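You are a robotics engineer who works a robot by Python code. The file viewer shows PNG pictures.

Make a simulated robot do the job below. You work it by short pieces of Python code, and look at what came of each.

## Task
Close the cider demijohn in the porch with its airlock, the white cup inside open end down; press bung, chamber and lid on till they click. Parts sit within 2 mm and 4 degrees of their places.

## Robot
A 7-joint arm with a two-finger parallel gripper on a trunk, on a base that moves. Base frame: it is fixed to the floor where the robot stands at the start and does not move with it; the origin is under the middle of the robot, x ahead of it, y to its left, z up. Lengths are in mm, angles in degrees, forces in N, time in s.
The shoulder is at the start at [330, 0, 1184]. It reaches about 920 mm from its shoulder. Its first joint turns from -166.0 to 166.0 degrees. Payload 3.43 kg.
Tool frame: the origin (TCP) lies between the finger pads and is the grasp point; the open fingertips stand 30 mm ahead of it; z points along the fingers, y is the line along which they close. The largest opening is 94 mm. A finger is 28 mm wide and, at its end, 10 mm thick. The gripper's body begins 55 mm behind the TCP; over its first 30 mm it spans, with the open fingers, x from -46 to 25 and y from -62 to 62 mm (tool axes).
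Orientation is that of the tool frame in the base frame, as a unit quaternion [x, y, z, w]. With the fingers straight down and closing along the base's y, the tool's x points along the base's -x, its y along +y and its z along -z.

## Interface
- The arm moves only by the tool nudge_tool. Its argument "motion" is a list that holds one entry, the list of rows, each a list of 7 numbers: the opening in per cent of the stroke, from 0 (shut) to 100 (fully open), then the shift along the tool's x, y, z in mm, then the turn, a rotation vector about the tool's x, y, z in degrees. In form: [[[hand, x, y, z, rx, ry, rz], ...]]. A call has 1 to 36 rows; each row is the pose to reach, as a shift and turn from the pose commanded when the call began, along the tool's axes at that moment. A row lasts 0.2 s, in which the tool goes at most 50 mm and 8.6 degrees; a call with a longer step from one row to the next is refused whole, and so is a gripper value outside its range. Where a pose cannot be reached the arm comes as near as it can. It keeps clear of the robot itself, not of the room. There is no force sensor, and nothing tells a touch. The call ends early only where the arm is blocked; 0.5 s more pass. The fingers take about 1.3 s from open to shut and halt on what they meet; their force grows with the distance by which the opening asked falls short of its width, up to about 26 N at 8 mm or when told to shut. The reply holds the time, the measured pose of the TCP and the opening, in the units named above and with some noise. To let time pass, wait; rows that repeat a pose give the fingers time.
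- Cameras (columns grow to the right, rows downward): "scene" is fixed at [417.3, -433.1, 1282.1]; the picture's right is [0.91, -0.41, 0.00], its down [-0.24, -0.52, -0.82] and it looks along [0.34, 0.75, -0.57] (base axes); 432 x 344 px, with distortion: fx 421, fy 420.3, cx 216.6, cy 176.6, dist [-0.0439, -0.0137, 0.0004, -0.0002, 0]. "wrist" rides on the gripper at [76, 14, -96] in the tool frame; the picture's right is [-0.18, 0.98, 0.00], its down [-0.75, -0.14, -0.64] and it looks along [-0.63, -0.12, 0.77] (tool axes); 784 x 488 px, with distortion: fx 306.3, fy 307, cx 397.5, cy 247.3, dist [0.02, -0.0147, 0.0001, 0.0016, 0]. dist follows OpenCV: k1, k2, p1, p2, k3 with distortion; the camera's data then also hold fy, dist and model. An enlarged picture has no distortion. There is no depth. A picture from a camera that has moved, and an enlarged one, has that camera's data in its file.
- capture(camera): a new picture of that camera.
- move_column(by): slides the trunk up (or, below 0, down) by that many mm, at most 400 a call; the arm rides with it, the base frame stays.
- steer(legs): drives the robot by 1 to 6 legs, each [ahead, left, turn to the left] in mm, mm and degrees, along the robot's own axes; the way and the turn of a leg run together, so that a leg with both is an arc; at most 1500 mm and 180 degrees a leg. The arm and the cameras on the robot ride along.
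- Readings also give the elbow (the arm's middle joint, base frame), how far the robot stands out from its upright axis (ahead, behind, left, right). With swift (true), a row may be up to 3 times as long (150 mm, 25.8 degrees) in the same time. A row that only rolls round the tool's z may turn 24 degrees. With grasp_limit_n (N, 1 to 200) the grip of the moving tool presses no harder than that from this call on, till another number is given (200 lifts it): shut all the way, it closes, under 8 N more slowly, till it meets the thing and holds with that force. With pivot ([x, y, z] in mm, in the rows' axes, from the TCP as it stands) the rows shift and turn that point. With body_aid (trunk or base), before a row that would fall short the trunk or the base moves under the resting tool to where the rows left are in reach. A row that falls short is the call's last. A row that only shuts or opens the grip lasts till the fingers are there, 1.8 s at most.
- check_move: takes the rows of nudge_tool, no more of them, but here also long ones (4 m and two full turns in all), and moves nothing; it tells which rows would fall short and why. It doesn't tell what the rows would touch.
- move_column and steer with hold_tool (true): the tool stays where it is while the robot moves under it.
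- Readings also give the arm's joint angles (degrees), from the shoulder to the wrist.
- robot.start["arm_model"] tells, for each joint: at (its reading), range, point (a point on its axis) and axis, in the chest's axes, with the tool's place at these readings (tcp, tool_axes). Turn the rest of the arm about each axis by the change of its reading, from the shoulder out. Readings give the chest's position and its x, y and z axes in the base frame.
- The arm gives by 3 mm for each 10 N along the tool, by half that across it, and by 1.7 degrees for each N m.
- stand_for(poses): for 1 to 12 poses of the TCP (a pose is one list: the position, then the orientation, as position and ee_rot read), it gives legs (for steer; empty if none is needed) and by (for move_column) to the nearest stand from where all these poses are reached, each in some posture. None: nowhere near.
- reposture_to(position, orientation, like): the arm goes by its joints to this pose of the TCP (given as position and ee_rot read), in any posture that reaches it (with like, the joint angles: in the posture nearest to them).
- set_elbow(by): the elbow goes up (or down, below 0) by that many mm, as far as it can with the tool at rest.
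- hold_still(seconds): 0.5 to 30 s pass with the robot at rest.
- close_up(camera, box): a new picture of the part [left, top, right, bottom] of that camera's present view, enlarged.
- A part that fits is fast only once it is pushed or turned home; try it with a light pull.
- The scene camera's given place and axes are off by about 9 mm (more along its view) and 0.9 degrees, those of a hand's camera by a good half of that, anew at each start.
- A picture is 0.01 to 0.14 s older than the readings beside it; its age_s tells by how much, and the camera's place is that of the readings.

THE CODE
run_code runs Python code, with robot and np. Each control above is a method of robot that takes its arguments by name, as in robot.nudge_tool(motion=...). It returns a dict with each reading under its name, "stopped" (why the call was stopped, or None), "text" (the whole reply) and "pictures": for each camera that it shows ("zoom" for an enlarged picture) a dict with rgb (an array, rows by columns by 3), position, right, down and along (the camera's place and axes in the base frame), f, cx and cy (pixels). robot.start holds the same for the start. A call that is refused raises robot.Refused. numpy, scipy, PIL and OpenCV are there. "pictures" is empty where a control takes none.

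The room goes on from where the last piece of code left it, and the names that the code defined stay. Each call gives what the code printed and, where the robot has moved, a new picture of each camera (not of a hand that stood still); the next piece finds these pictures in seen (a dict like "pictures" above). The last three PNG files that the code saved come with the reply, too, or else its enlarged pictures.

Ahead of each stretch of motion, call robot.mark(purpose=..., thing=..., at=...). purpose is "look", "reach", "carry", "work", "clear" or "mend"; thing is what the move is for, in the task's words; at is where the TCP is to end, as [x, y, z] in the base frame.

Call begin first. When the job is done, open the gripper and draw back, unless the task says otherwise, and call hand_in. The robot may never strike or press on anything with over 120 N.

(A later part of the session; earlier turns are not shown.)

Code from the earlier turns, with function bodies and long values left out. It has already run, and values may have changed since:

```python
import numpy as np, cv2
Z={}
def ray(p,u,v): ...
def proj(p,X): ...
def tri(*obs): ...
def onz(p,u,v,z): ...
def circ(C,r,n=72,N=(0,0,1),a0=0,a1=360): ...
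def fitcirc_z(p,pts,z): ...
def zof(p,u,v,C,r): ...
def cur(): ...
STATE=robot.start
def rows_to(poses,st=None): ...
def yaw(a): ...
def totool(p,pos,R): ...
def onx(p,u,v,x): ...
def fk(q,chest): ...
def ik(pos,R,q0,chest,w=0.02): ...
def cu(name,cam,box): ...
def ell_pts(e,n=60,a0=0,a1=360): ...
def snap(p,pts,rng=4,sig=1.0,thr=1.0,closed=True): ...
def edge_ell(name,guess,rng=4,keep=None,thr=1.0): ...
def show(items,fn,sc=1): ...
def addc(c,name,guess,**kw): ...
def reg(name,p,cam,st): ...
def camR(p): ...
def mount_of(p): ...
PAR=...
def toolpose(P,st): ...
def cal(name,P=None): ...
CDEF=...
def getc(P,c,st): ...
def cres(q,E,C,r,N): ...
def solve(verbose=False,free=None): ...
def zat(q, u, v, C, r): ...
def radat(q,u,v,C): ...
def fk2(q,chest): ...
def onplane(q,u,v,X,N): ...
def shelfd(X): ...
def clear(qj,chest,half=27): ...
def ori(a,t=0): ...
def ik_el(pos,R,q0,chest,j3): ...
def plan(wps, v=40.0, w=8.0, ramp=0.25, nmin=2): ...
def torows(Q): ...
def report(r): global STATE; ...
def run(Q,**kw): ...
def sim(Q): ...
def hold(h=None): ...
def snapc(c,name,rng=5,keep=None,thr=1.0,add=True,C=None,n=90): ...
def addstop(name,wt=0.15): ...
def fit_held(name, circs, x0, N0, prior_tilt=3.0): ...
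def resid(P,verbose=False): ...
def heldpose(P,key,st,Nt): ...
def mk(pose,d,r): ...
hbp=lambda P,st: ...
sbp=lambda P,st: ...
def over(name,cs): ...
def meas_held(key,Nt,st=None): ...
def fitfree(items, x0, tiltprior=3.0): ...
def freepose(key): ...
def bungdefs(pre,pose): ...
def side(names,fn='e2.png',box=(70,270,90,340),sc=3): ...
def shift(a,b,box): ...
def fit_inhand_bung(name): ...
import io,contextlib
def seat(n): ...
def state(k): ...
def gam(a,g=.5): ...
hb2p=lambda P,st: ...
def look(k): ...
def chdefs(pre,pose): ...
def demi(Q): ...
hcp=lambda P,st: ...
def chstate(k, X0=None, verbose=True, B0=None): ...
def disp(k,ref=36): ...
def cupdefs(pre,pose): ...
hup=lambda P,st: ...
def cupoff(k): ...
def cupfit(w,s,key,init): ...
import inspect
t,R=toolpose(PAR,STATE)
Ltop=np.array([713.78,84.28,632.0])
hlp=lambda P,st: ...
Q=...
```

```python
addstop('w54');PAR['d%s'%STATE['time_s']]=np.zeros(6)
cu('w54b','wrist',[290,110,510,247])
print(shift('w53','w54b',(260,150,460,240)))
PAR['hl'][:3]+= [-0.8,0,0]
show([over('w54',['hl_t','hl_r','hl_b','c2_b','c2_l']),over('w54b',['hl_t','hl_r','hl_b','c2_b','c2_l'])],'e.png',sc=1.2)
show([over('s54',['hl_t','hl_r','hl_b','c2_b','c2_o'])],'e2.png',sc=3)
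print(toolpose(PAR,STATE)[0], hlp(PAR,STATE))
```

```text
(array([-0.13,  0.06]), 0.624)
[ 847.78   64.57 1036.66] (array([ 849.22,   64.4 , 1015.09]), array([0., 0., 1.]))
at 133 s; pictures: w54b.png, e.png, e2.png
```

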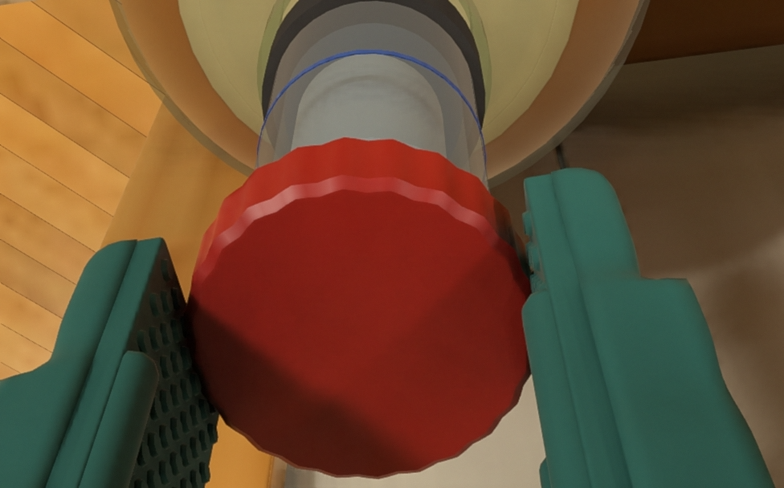

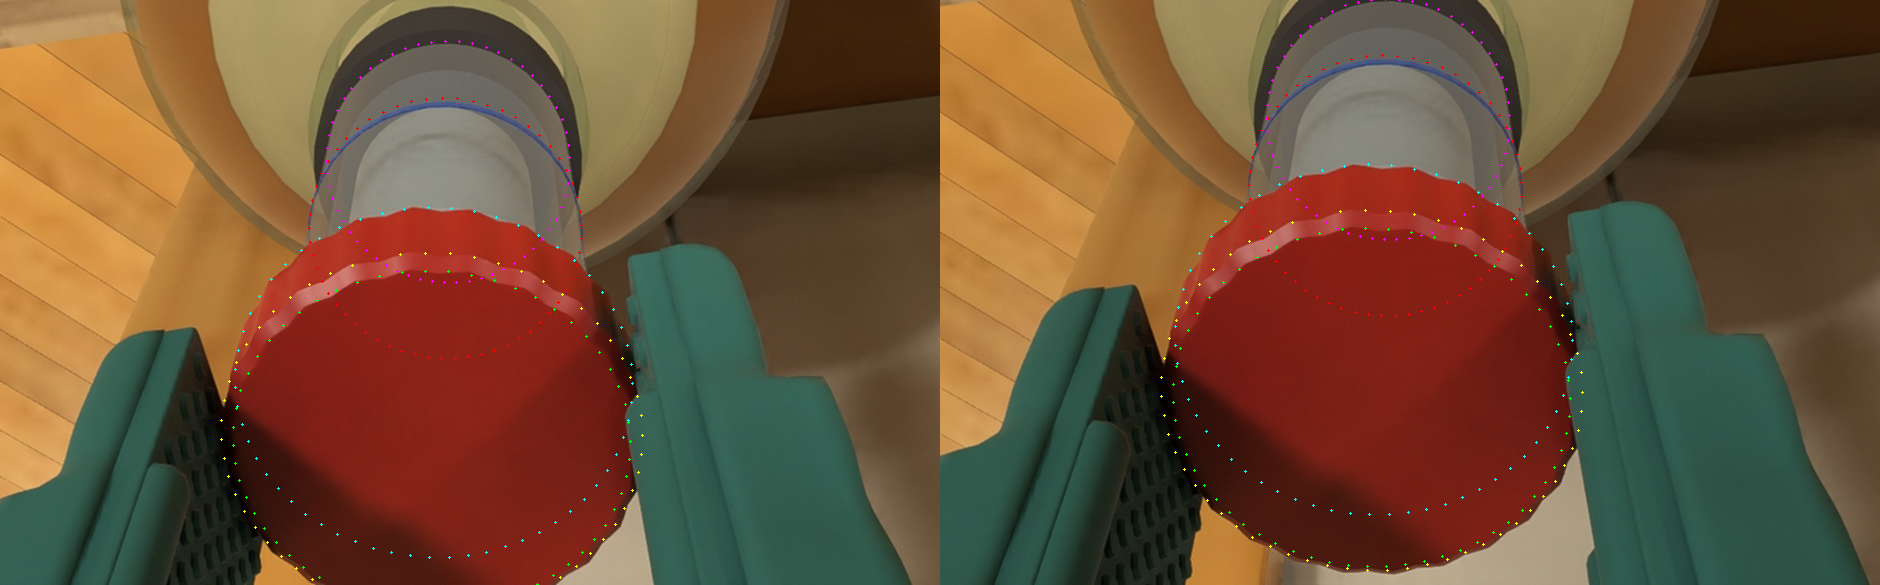

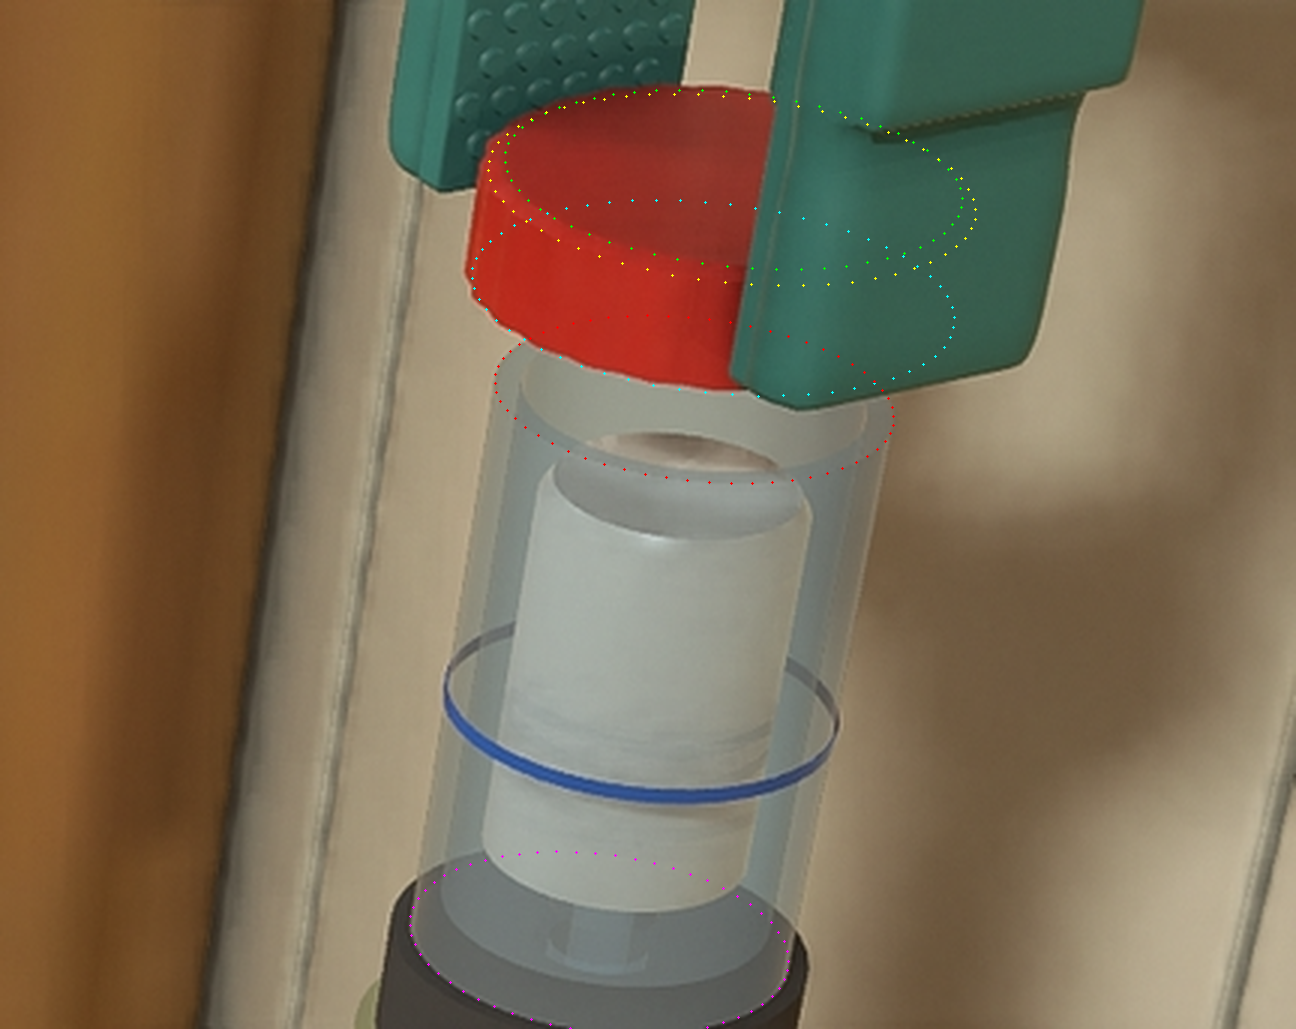

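```python
PAR['ldim']=np.array([22.7,12.0,1.0])
CDEF['hl_r']=mk(hlp,lambda P:P['ldim'][2],lambda P:P['ldim'][0])
CDEF['hl_b']=mk(hlp,lambda P:P['ldim'][1],lambda P:P['ldim'][0])
E1=snapc('hl_b','w54b',rng=7,keep=lambda u,v:v<235 and 210<u<500,thr=.5,n=200)
E2=snapc('hl_r','w54b',rng=7,keep=lambda u,v:v>425 ,thr=.5,n=200)
E2b=snapc('hl_r','w54',rng=5,keep=lambda u,v:v<265 and 240<u<470 ,thr=.3,n=200)
E3=snapc('c2_b','w54',rng=5,keep=lambda u,v:v<110,thr=.4,n=200)
E4=snapc('hl_b','s54',rng=5,keep=lambda u,v:v>90 and u<240,thr=.4,n=200)
E5=snapc('hl_r','s54',rng=5,keep=lambda u,v:v<50 and u<252,thr=.4,n=200)
E6=snapc('c2_o','s54',rng=3,keep=lambda u,v:v>125 and not(240<u and v<142),thr=.2,n=200)
show([('w54b',[E1,E2]),('w54',[E2b,E3]),('s54',[E4,E5,E6])],'e.png',sc=1.2)
dk='d%s'%STATE['time_s']
solve(free=['hl','ldim',dk]);print(PAR[dk])
print(toolpose(PAR,STATE)[0], hlp(PAR,STATE), PAR['c2'])
```

```text
hl_b w54b 62 shift [ 0.12  0.12 -0.02] med 1.03
hl_r w54b 60 shift [-0.9   0.37  1.63] med 0.81
hl_r w54 41 shift [-0.17  0.18  0.58] med 1.0
c2_b w54 80 shift [ 0.2  -0.12  0.26] med 0.07
hl_b s54 52 shift [-0.39  0.48  0.36] med 0.22
hl_r s54 43 shift [0.09 0.16 0.87] med 0.19
c2_o s54 43 shift [-0.52 -0.45  0.38] med 0.13
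cost 140.9
hl [-1.29  0.04 13.86 -0.06 -0.5 ] +- [  349.03    41.59 40193.19     0.23     0.22]
ldim [22.67 19.29  8.13] +- [    0.13 40194.75 40194.72]
[-0.38  0.14  0.16  0.01 -0.04  0.  ]
[ 847.39   64.7  1036.82] (array([ 848.67,   64.72, 1022.96]), array([-0.01,  0.  ,  1.  ])) [849.56  64.86 992.19   0.01  -0.  ]
at 133 s; pictures: e.png
```

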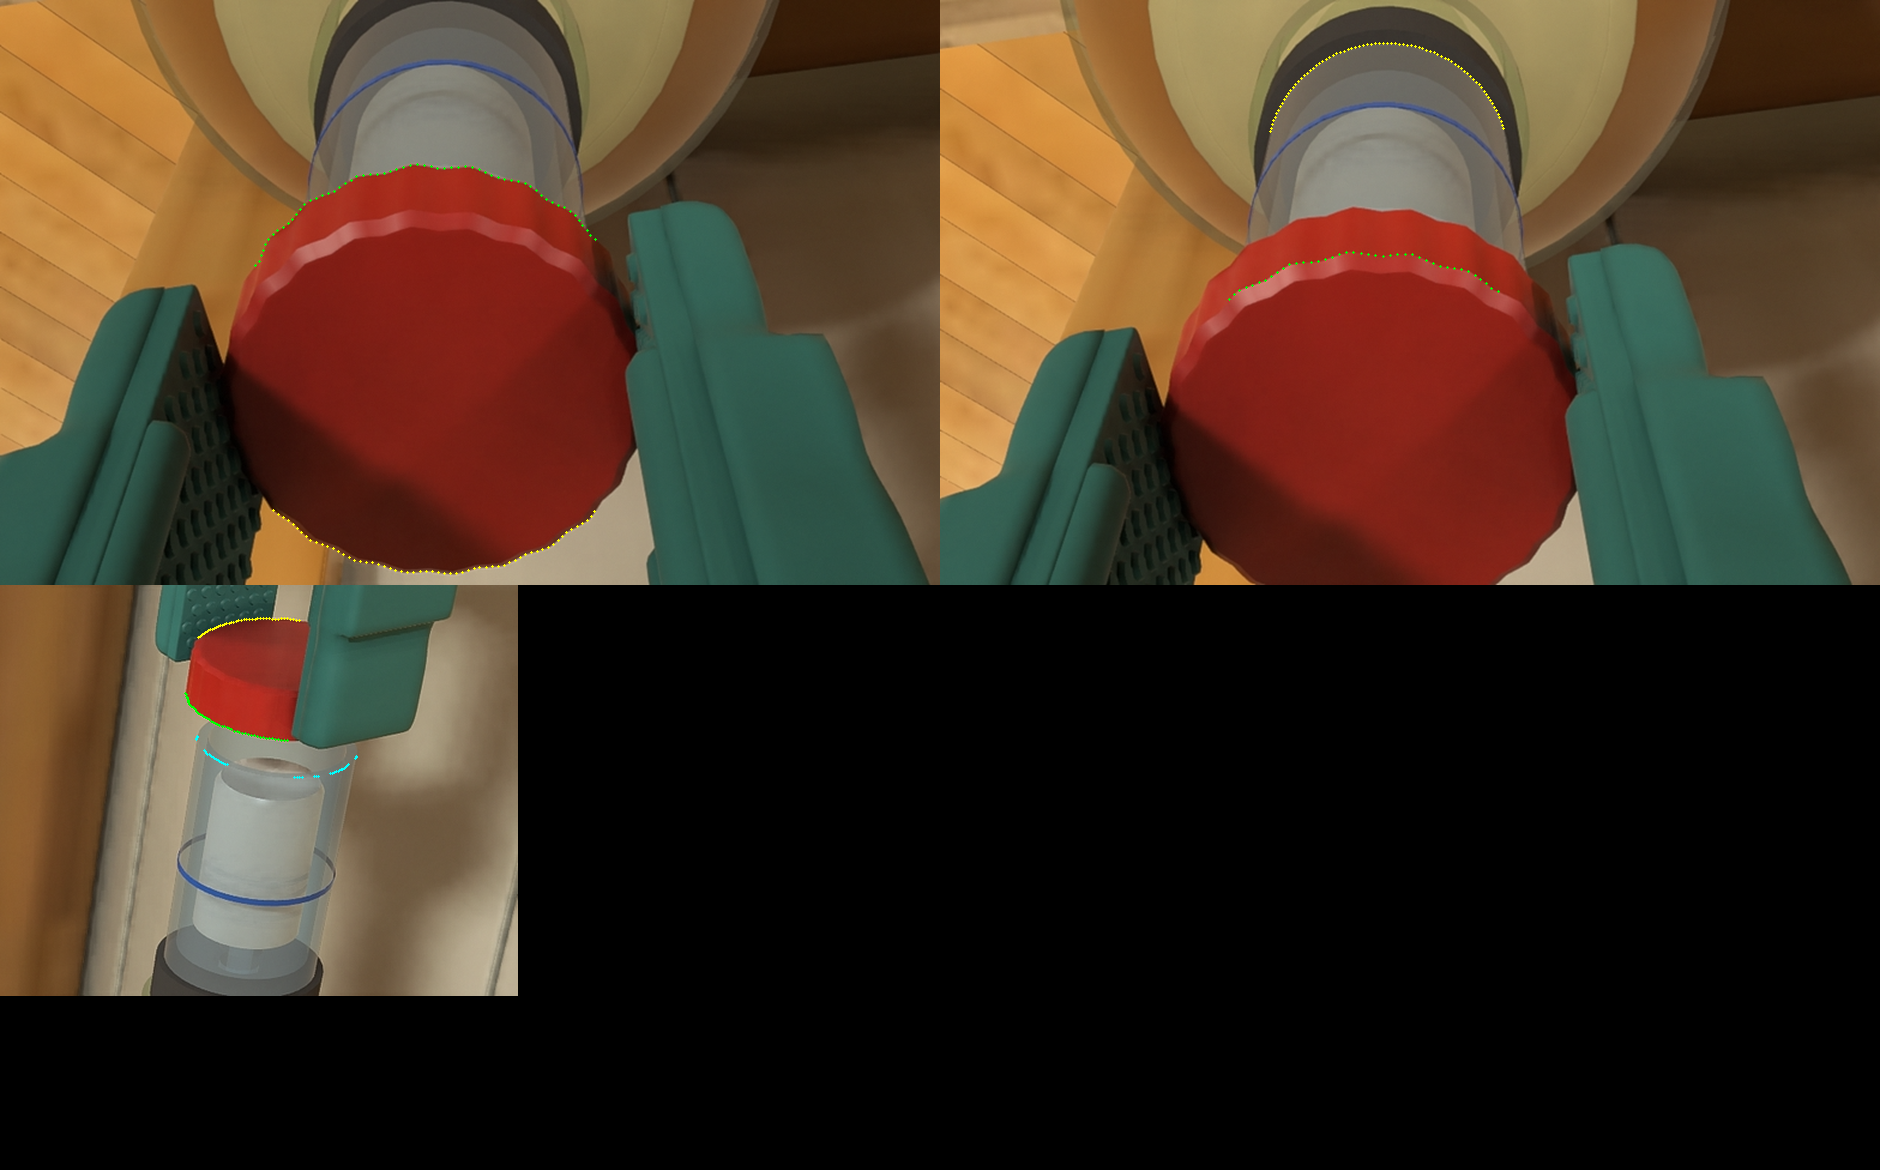

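```python
PAR['ldim']=np.array([22.67,12.15]);PAR['hl'][2]=21.0
CDEF['hl_r']=mk(hlp,lambda P:1.,lambda P:P['ldim'][0])
solve(free=['hl','ldim',dk]);print(PAR[dk])
C,N=hlp(PAR,STATE);print(toolpose(PAR,STATE)[0],C,np.round(np.degrees(N[:2]),2),'bottom',C-N*PAR['ldim'][1], PAR['c2'])
```

```text
cost 140.9
hl [-1.35  0.05 20.99 -0.06 -0.5 ] +- [0.36 0.09 0.56 0.23 0.21]
ldim [22.67 12.16] +- [0.13 0.13]
[-0.38  0.14  0.16  0.01 -0.04  0.  ]
[ 847.39   64.7  1036.82] [ 848.73   64.71 1015.83] [-0.47  0.06] bottom [ 848.83   64.7  1003.67] [849.56  64.86 992.19   0.01  -0.  ]
at 133 s; pictures: none, as the robot has not moved
```

```python
Q=[[848.3,66.25,z,0,0,30] for z in (1033,1028,1023.5,1020.5,1019)]
run(Q)
cu('w55','wrist',[290,100,510,237]);cu('s55','scene',[285,70,361,130])
addstop('w55');dk='d%s'%STATE['time_s'];PAR[dk]=np.zeros(6)
print(shift('w54','w55',(260,180,460,280)))
show([over('s55',['hl_r','hl_b','c2_b','c2_o'])],'e2.png',sc=3)
```

```text
t 134.3 stopped None pos [849.3, 67.0, 1020.6] cmd [ 848.3    66.25 1019.  ] err [1.   0.75 1.6 ] roterr [-0.11  0.23  0.11] w 44.6
  q [-51.8, 79.1, 83.4, 84.8, -78.7, -95.5, -32.0] elbow [584.6, 264.6, 1201.4] chest [329.8, 0.2, 1267.2] base [0.3, 3.7, -0.1] shelf clear 62.5
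(array([0.34, 1.75]), 0.967)
at 134 s; pictures: scene, wrist, w55.png, s55.png, e2.png
```

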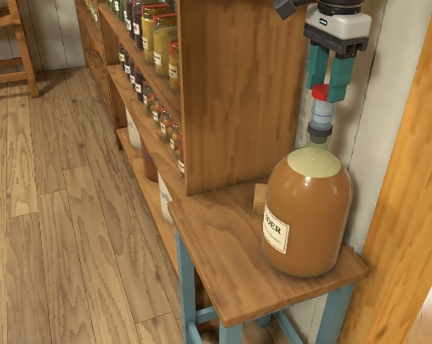

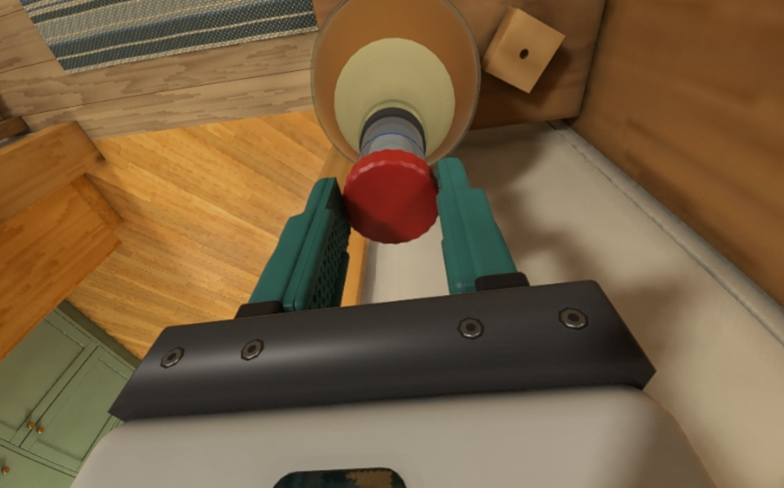

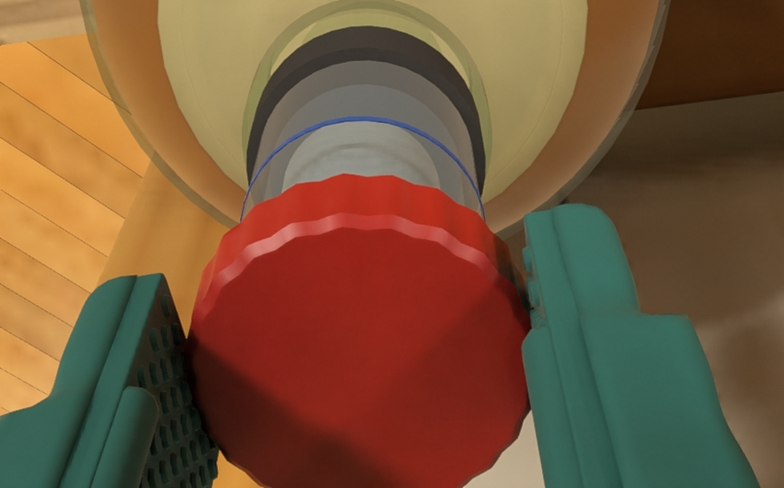

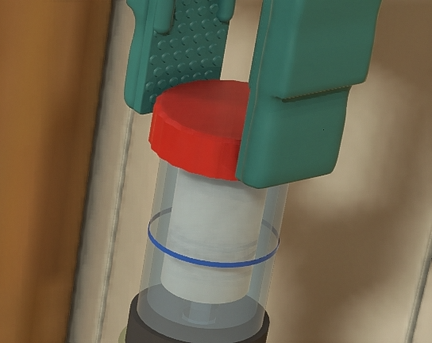

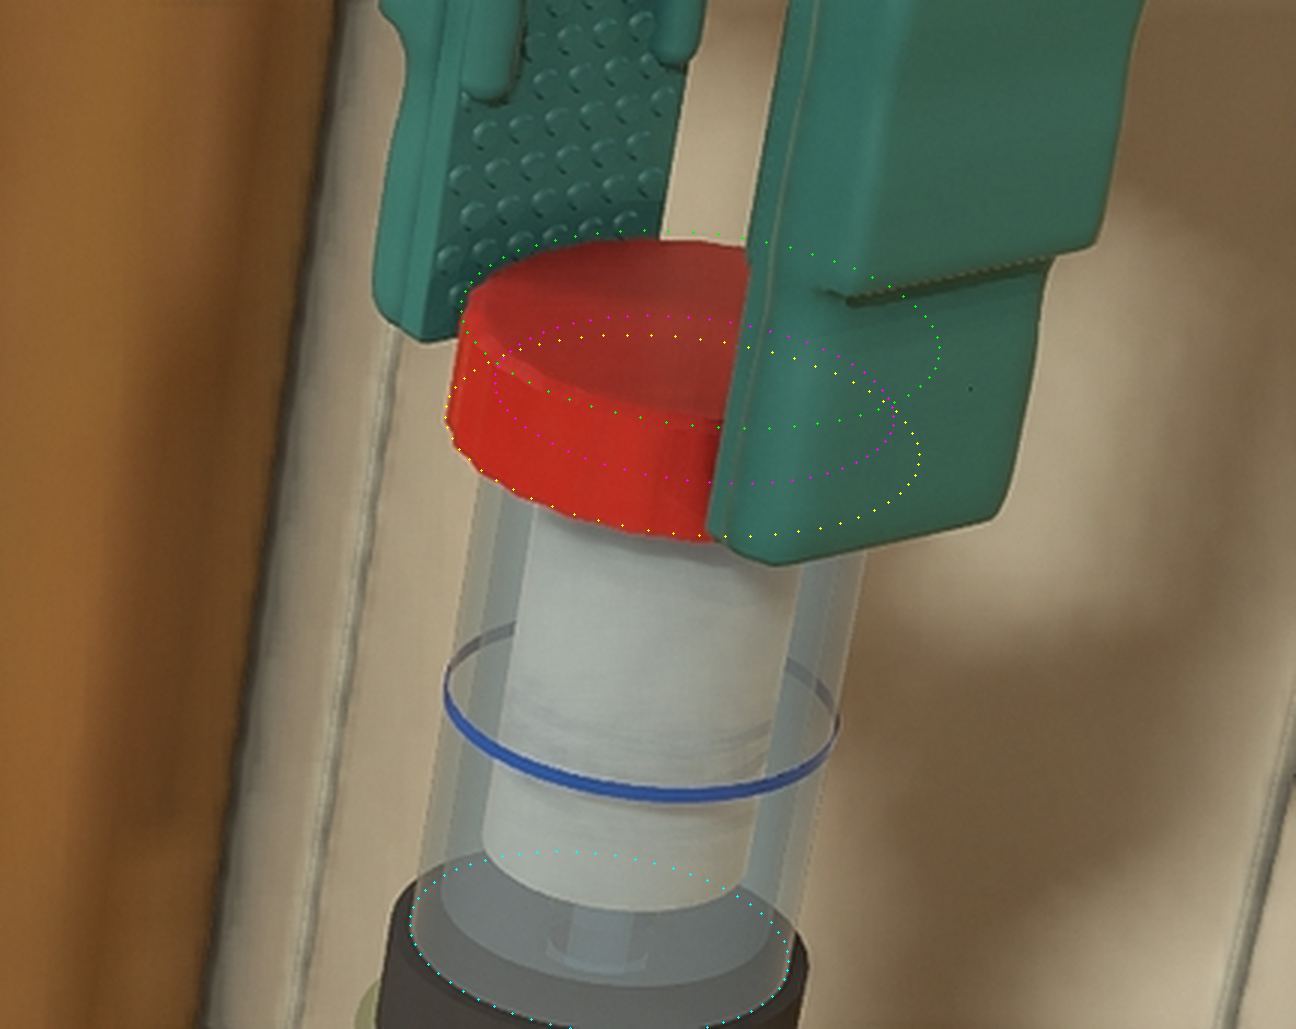

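```python
def lidfit(k,verbose=True):
    w,wb,s='w%s'%k,'w%sb'%k,'s%s'%k
    key='hl%s'%k;PAR.setdefault(key,PAR[LASTL[0]].copy());LASTL[0]=key
    pz=lambda P,st,key=key:heldpose(P,key,st,np.array([0,0,-1.]))
    CDEF[key+'_r']=mk(pz,lambda P:1.,lambda P:P['ldim'][0]);CDEF[key+'_b']=mk(pz,lambda P:P['ldim'][1],lambda P:P['ldim'][0])
    dk='d%s'%Z[w]['state']['time_s']
    for it in range(2):
      with contextlib.redirect_stdout(io.StringIO()):
        E1=snapc(key+'_b',wb,rng=7,keep=lambda u,v:v<250 and 210<u<500,thr=.5,n=200)
        E2=snapc(key+'_r',wb,rng=7,keep=lambda u,v:v>425 ,thr=.5,n=200)
        E2b=snapc(key+'_r',w,rng=5,keep=lambda u,v:v<285 and 240<u<470 ,thr=.3,n=200)
        E3=snapc('c2_b',w,rng=7 if it==0 else 4,keep=lambda u,v:v<130,thr=.4,n=200)
        cb=proj(cal(s),getc(PAR,key+'_b',Z[s]['state'])[0][None])[0];cr=proj(cal(s),getc(PAR,key+'_r',Z[s]['state'])[0][None])[0]
        E4=snapc(key+'_b',s,rng=5,keep=lambda u,v:v>cb[1]-6 and u<cb[0]+2,thr=.4,n=200)
        E5=snapc(key+'_r',s,rng=5,keep=lambda u,v:v<cr[1]-12 and u<cr[0]+10,thr=.4,n=200)
        solve(free=[key,dk])
    show([(wb,[E1,E2]),(w,[E2b,E3]),(s,[E4,E5])],'e.png',sc=1)
    st=Z[w]['state'];C,N=pz(PAR,st);t=toolpose(PAR,st)[0]
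    print('hand',t,'hand-cmd',t-Z[w]['cmd']['p'],'held',PAR[key],'\nlid top',C,'tilt',np.round(np.degrees(N[:2]),2),'vs rim',C-PAR['c2'][:3])
LASTL=['hl']
cu('w55b','wrist',[290,110,510,247])
lidfit(55)
print('chamber shift',shift('s54','s55',(140,225,285,275)), 'bung',shift('s54','s55',(120,285,275,322)))
```

```text
hand [ 848.65   65.62 1020.48] hand-cmd [ 0.35 -0.63  1.48] held [-1.47  0.06 21.03  0.13  0.46] 
lid top [850.09  65.63 999.45] tilt [0.55 0.28] vs rim [0.53 0.77 7.26]
chamber shift (array([ 0.14, -0.34]), 0.948) bung (array([ 0.01, -0.08]), 0.996)
at 134 s; pictures: w55b.png, e.png
```

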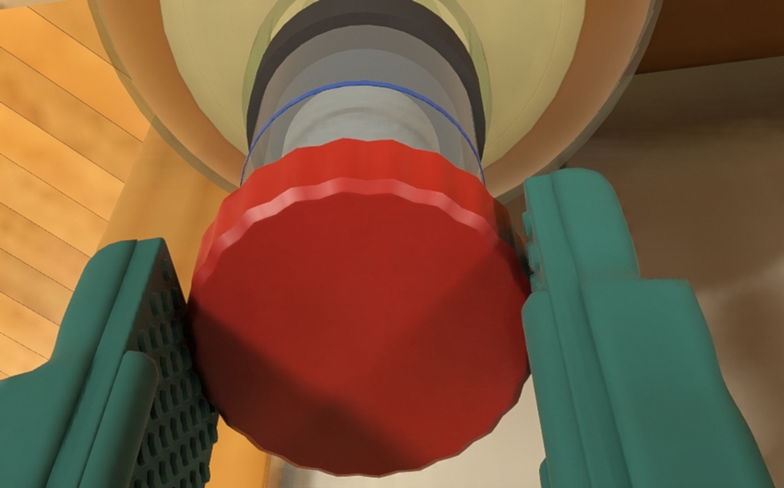

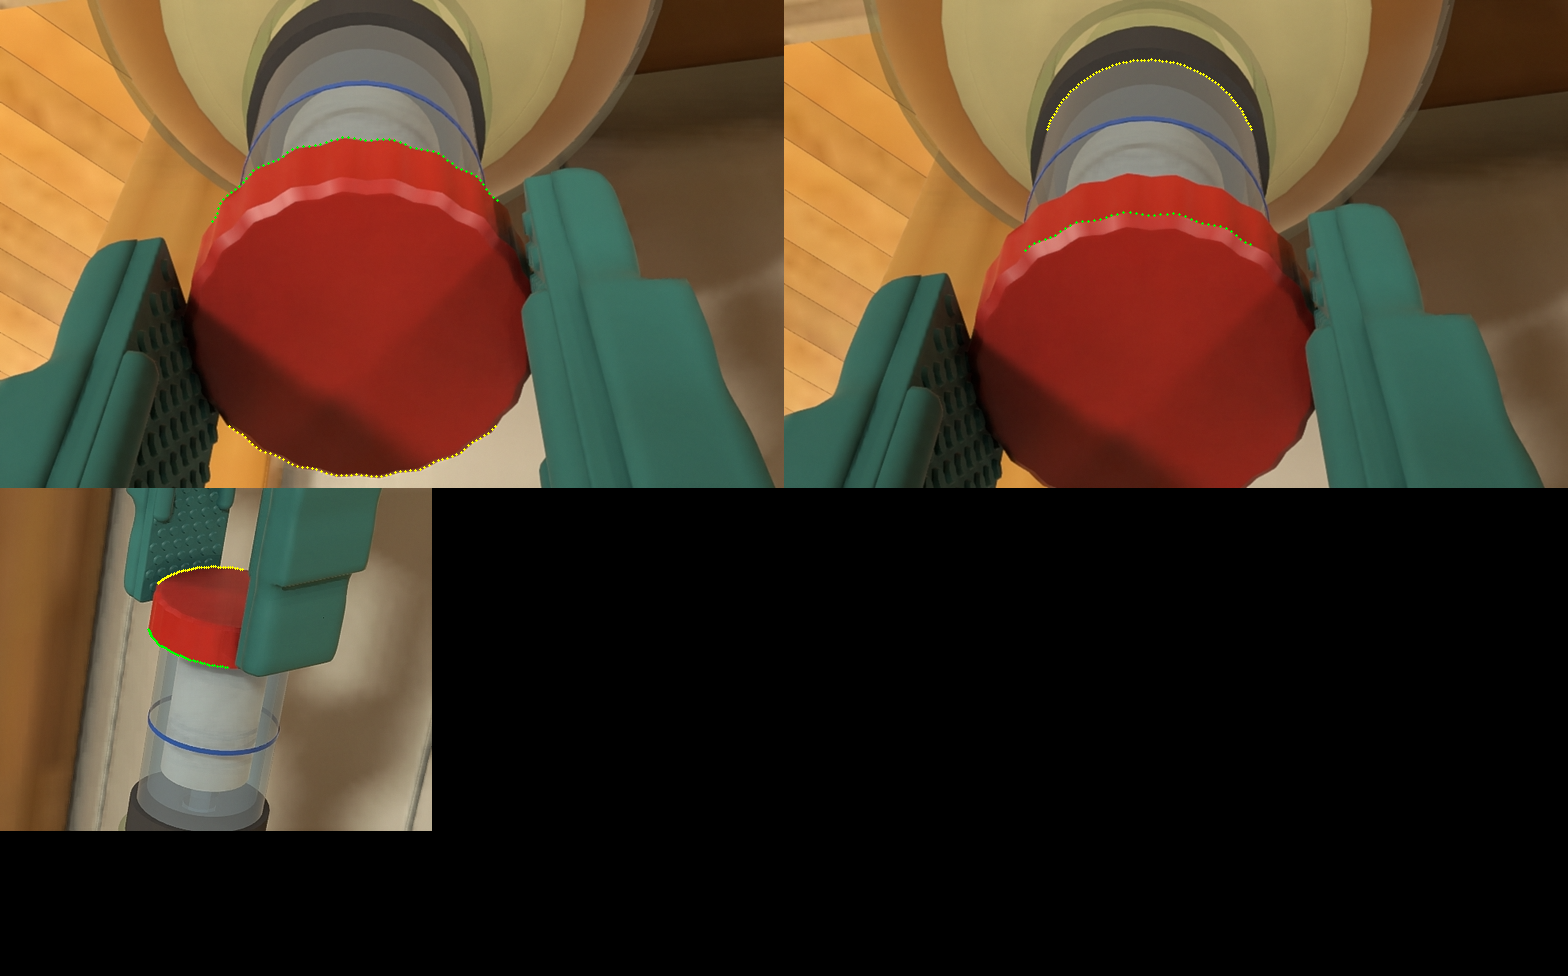

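```python
robot.mark(purpose='work',thing='lid',at=[848.2,64.9,1015.5])
Q=[[847.95,65.65,z,0,0,30] for z in (1017.5,1015,1012.5,1010.5,1009.5)]
run(Q)
def shots(k):
    cu('w%sb'%k,'wrist',[290,110,510,247]);cu('w%s'%k,'wrist',[290,100,510,237]);cu('s%s'%k,'scene',[285,70,361,130])
    addstop('w%s'%k);PAR['d%s'%STATE['time_s']]=np.zeros(6)
shots(56);lidfit(56)
print('in hand',shift('w54','w56',(260,180,460,280)),'chamber shift',shift('s54','s56',(140,225,285,275)), 'bung',shift('s54','s56',(120,285,275,322)))
```

```text
t 135.4 stopped None pos [849.0, 64.9, 1017.1] cmd [ 847.95   65.65 1009.5 ] err [ 1.05 -0.75  7.6 ] roterr [-0.11  0.    0.  ] w 44.4
  q [-51.7, 78.7, 83.5, 84.9, -78.1, -95.2, -32.0] elbow [585.5, 262.2, 1196.6] chest [329.4, 0.4, 1267.5] base [0.3, 3.7, -0.1] shelf clear 63.3
hand [ 848.58   64.89 1016.93] hand-cmd [ 0.63 -0.76  7.43] held [-1.13  0.01 20.39 -0.36 -0.12] 
lid top [849.74  64.86 996.55] tilt [-0.21 -0.24] vs rim [0.18 0.01 4.35]
in hand (array([-2.37,  0.81]), 0.96) chamber shift (array([0.54, 0.01]), 0.941) bung (array([0.14, 0.04]), 0.992)
at 135 s; pictures: scene, wrist, w56.png, s56.png, e.png
```

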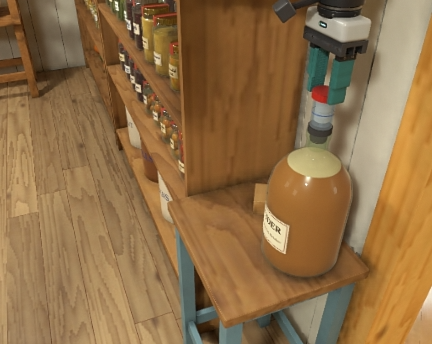

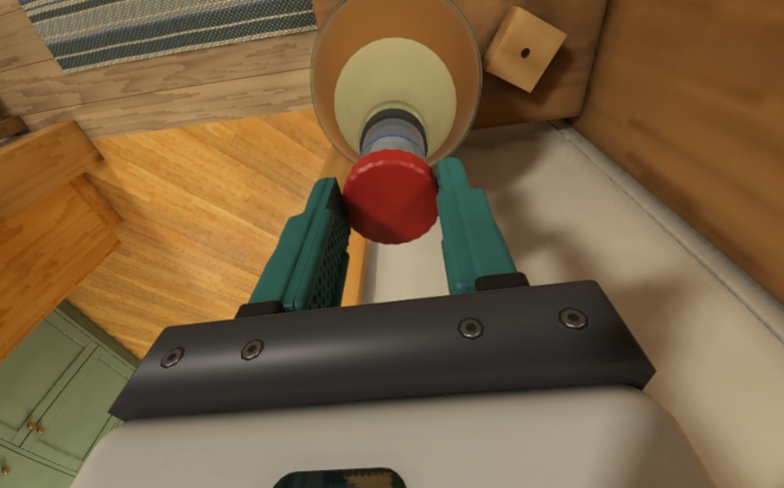

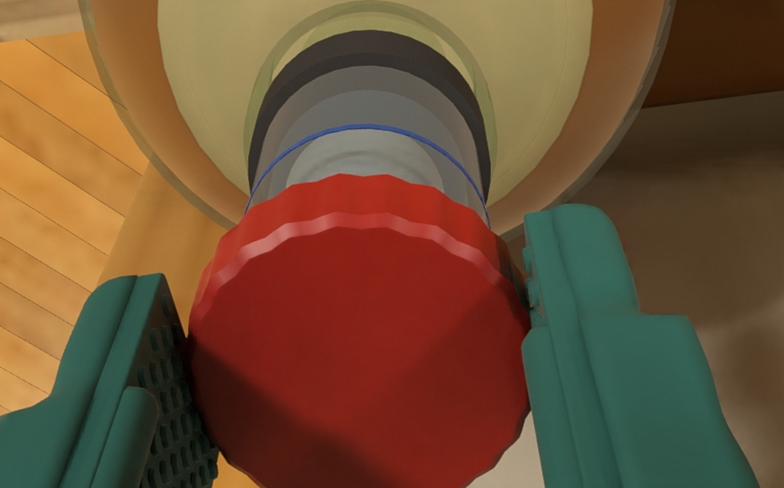

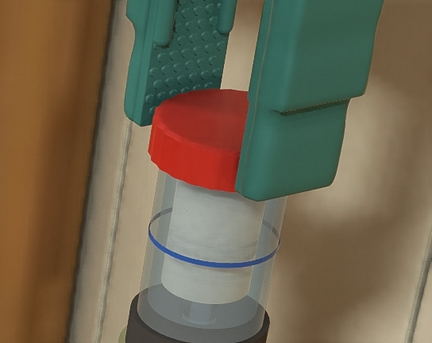

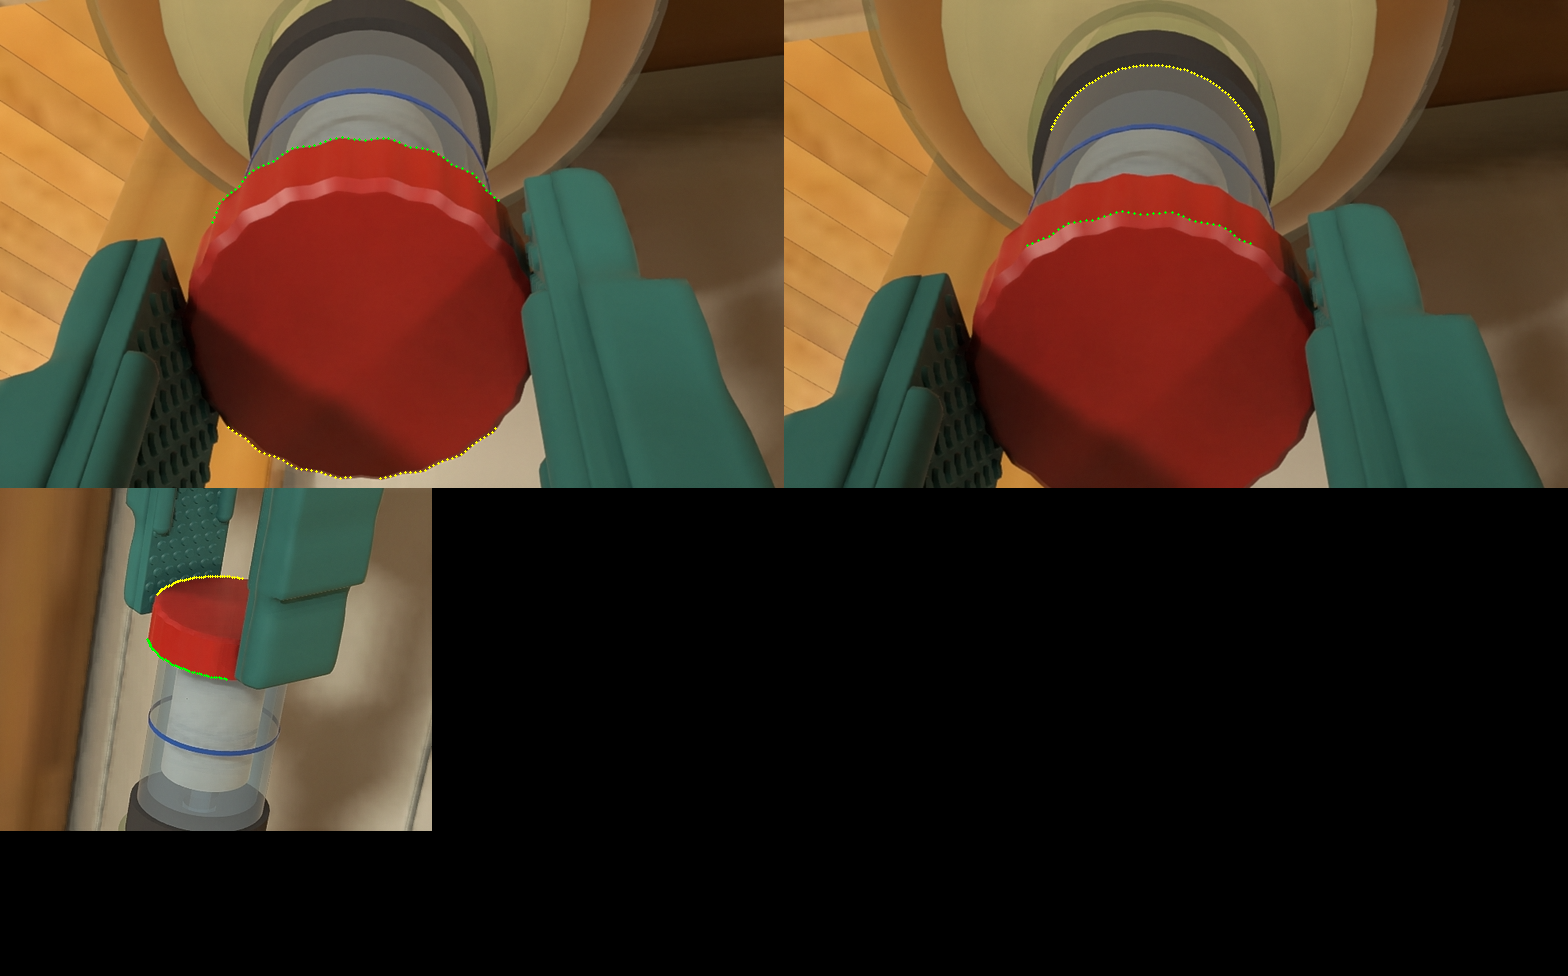

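```python
Q=[[847.95,65.65,z,0,0,30] for z in (1008,1006.8,1006.8,1010,1014,1017,1018.8)]
run(Q)
shots(57);lidfit(57)
print('in hand',shift('w54','w57',(260,180,460,280)),'chamber shift',shift('s54','s57',(140,225,285,275)), 'bung',shift('s54','s57',(120,285,275,322)),'lid',shift('s56','s57',(140,130,228,200)))
```

```text
t 137.1 stopped None pos [849.1, 64.7, 1020.6] cmd [ 847.95   65.65 1018.8 ] err [ 1.15 -0.95  1.8 ] roterr [0.   0.11 0.11] w 44.2
  q [-51.7, 80.2, 84.1, 85.1, -79.7, -94.9, -32.6] elbow [588.7, 264.4, 1207.0] chest [330.5, -0.8, 1263.0] base [0.3, 3.7, -0.1] shelf clear 62.4
hand [ 848.36   64.24 1020.23] hand-cmd [ 0.41 -1.41  1.43] held [-1.    0.04 19.84 -0.43 -0.1 ] 
lid top [ 849.37   64.27 1000.39] tilt [-0.11 -0.4 ] vs rim [-0.19 -0.58  8.2 ]
in hand (array([-3.21,  1.8 ]), 0.93) chamber shift (array([0.01, 0.25]), 0.952) bung (array([0.05, 0.18]), 0.994) lid (array([  1.91, -10.99]), 0.995)
at 137 s; pictures: scene, wrist, w57.png, s57.png, e.png
```

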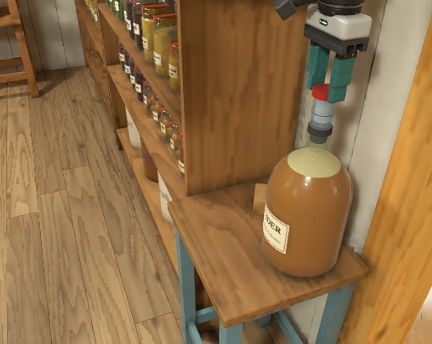

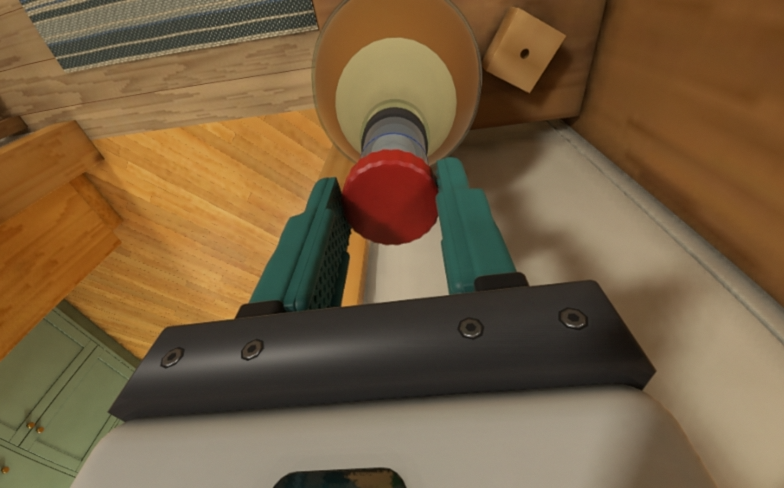

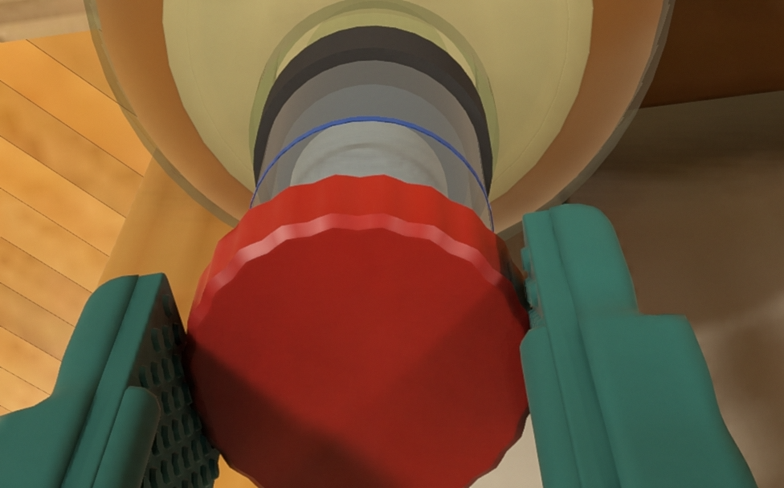

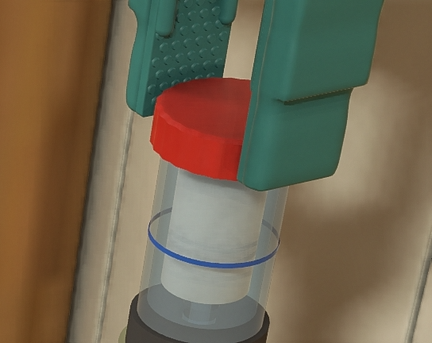

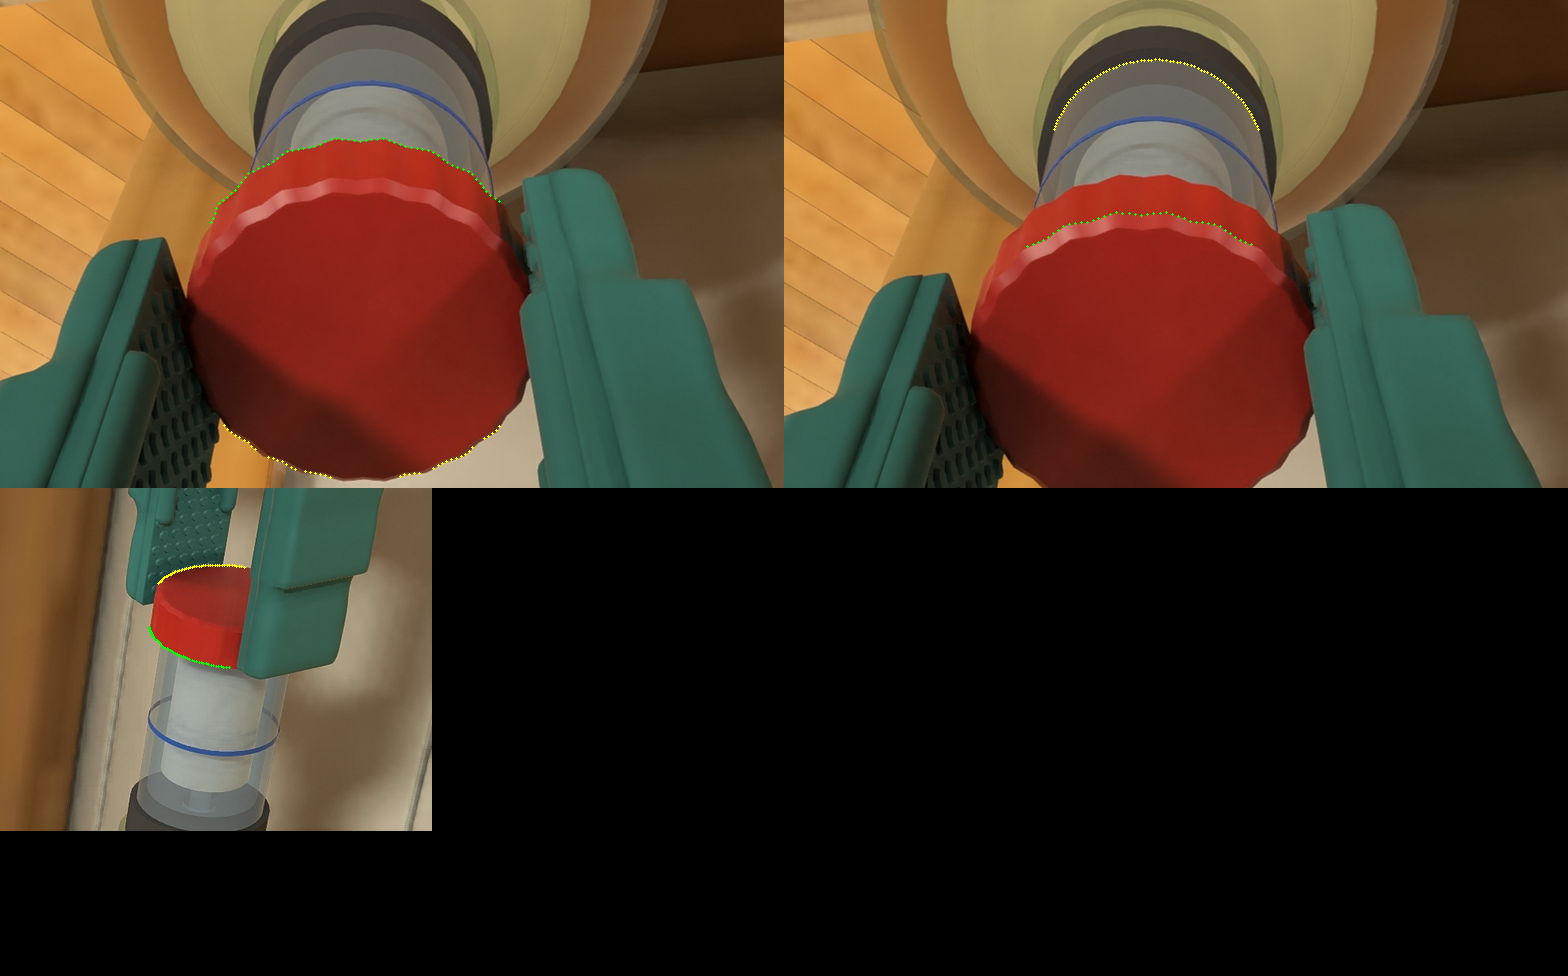

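```python
robot.mark(purpose='mend',thing='lid',at=[848.4,64.8,1016])
Q=[[848.05,66.0,z,0,0,30] for z in (1016.5,1014.2)]
run(Q)
shots(58);lidfit(58)
print('in hand',shift('w54','w58',(260,180,460,280)),'chamber shift',shift('s54','s58',(140,225,285,275)), 'bung',shift('s54','s58',(120,285,275,322)),'lid',shift('s56','s58',(140,130,228,200)))
```

```text
t 137.7 stopped None pos [848.5, 64.2, 1017.6] cmd [ 848.05   66.   1014.2 ] err [ 0.45 -1.8   3.4 ] roterr [-0.11  0.    0.11] w 44.2
  q [-51.8, 79.9, 84.2, 85.1, -79.4, -94.7, -32.4] elbow [583.2, 264.8, 1202.5] chest [330.4, -0.8, 1263.2] base [0.3, 3.7, -0.1] shelf clear 62.6
hand [ 848.01   64.72 1017.44] hand-cmd [-0.04 -1.28  3.24] held [-1.01  0.03 19.83 -0.36 -0.14] 
lid top [849.04  64.71 997.62] tilt [-0.21 -0.24] vs rim [-0.52 -0.14  5.42]
in hand (array([-3.33,  1.8 ]), 0.931) chamber shift (array([-0.08,  0.25]), 0.942) bung (array([0.03, 0.17]), 0.993) lid (array([-0.8 , -2.49]), 0.992)
at 138 s; pictures: scene, wrist, w58.png, s58.png, e.png
```

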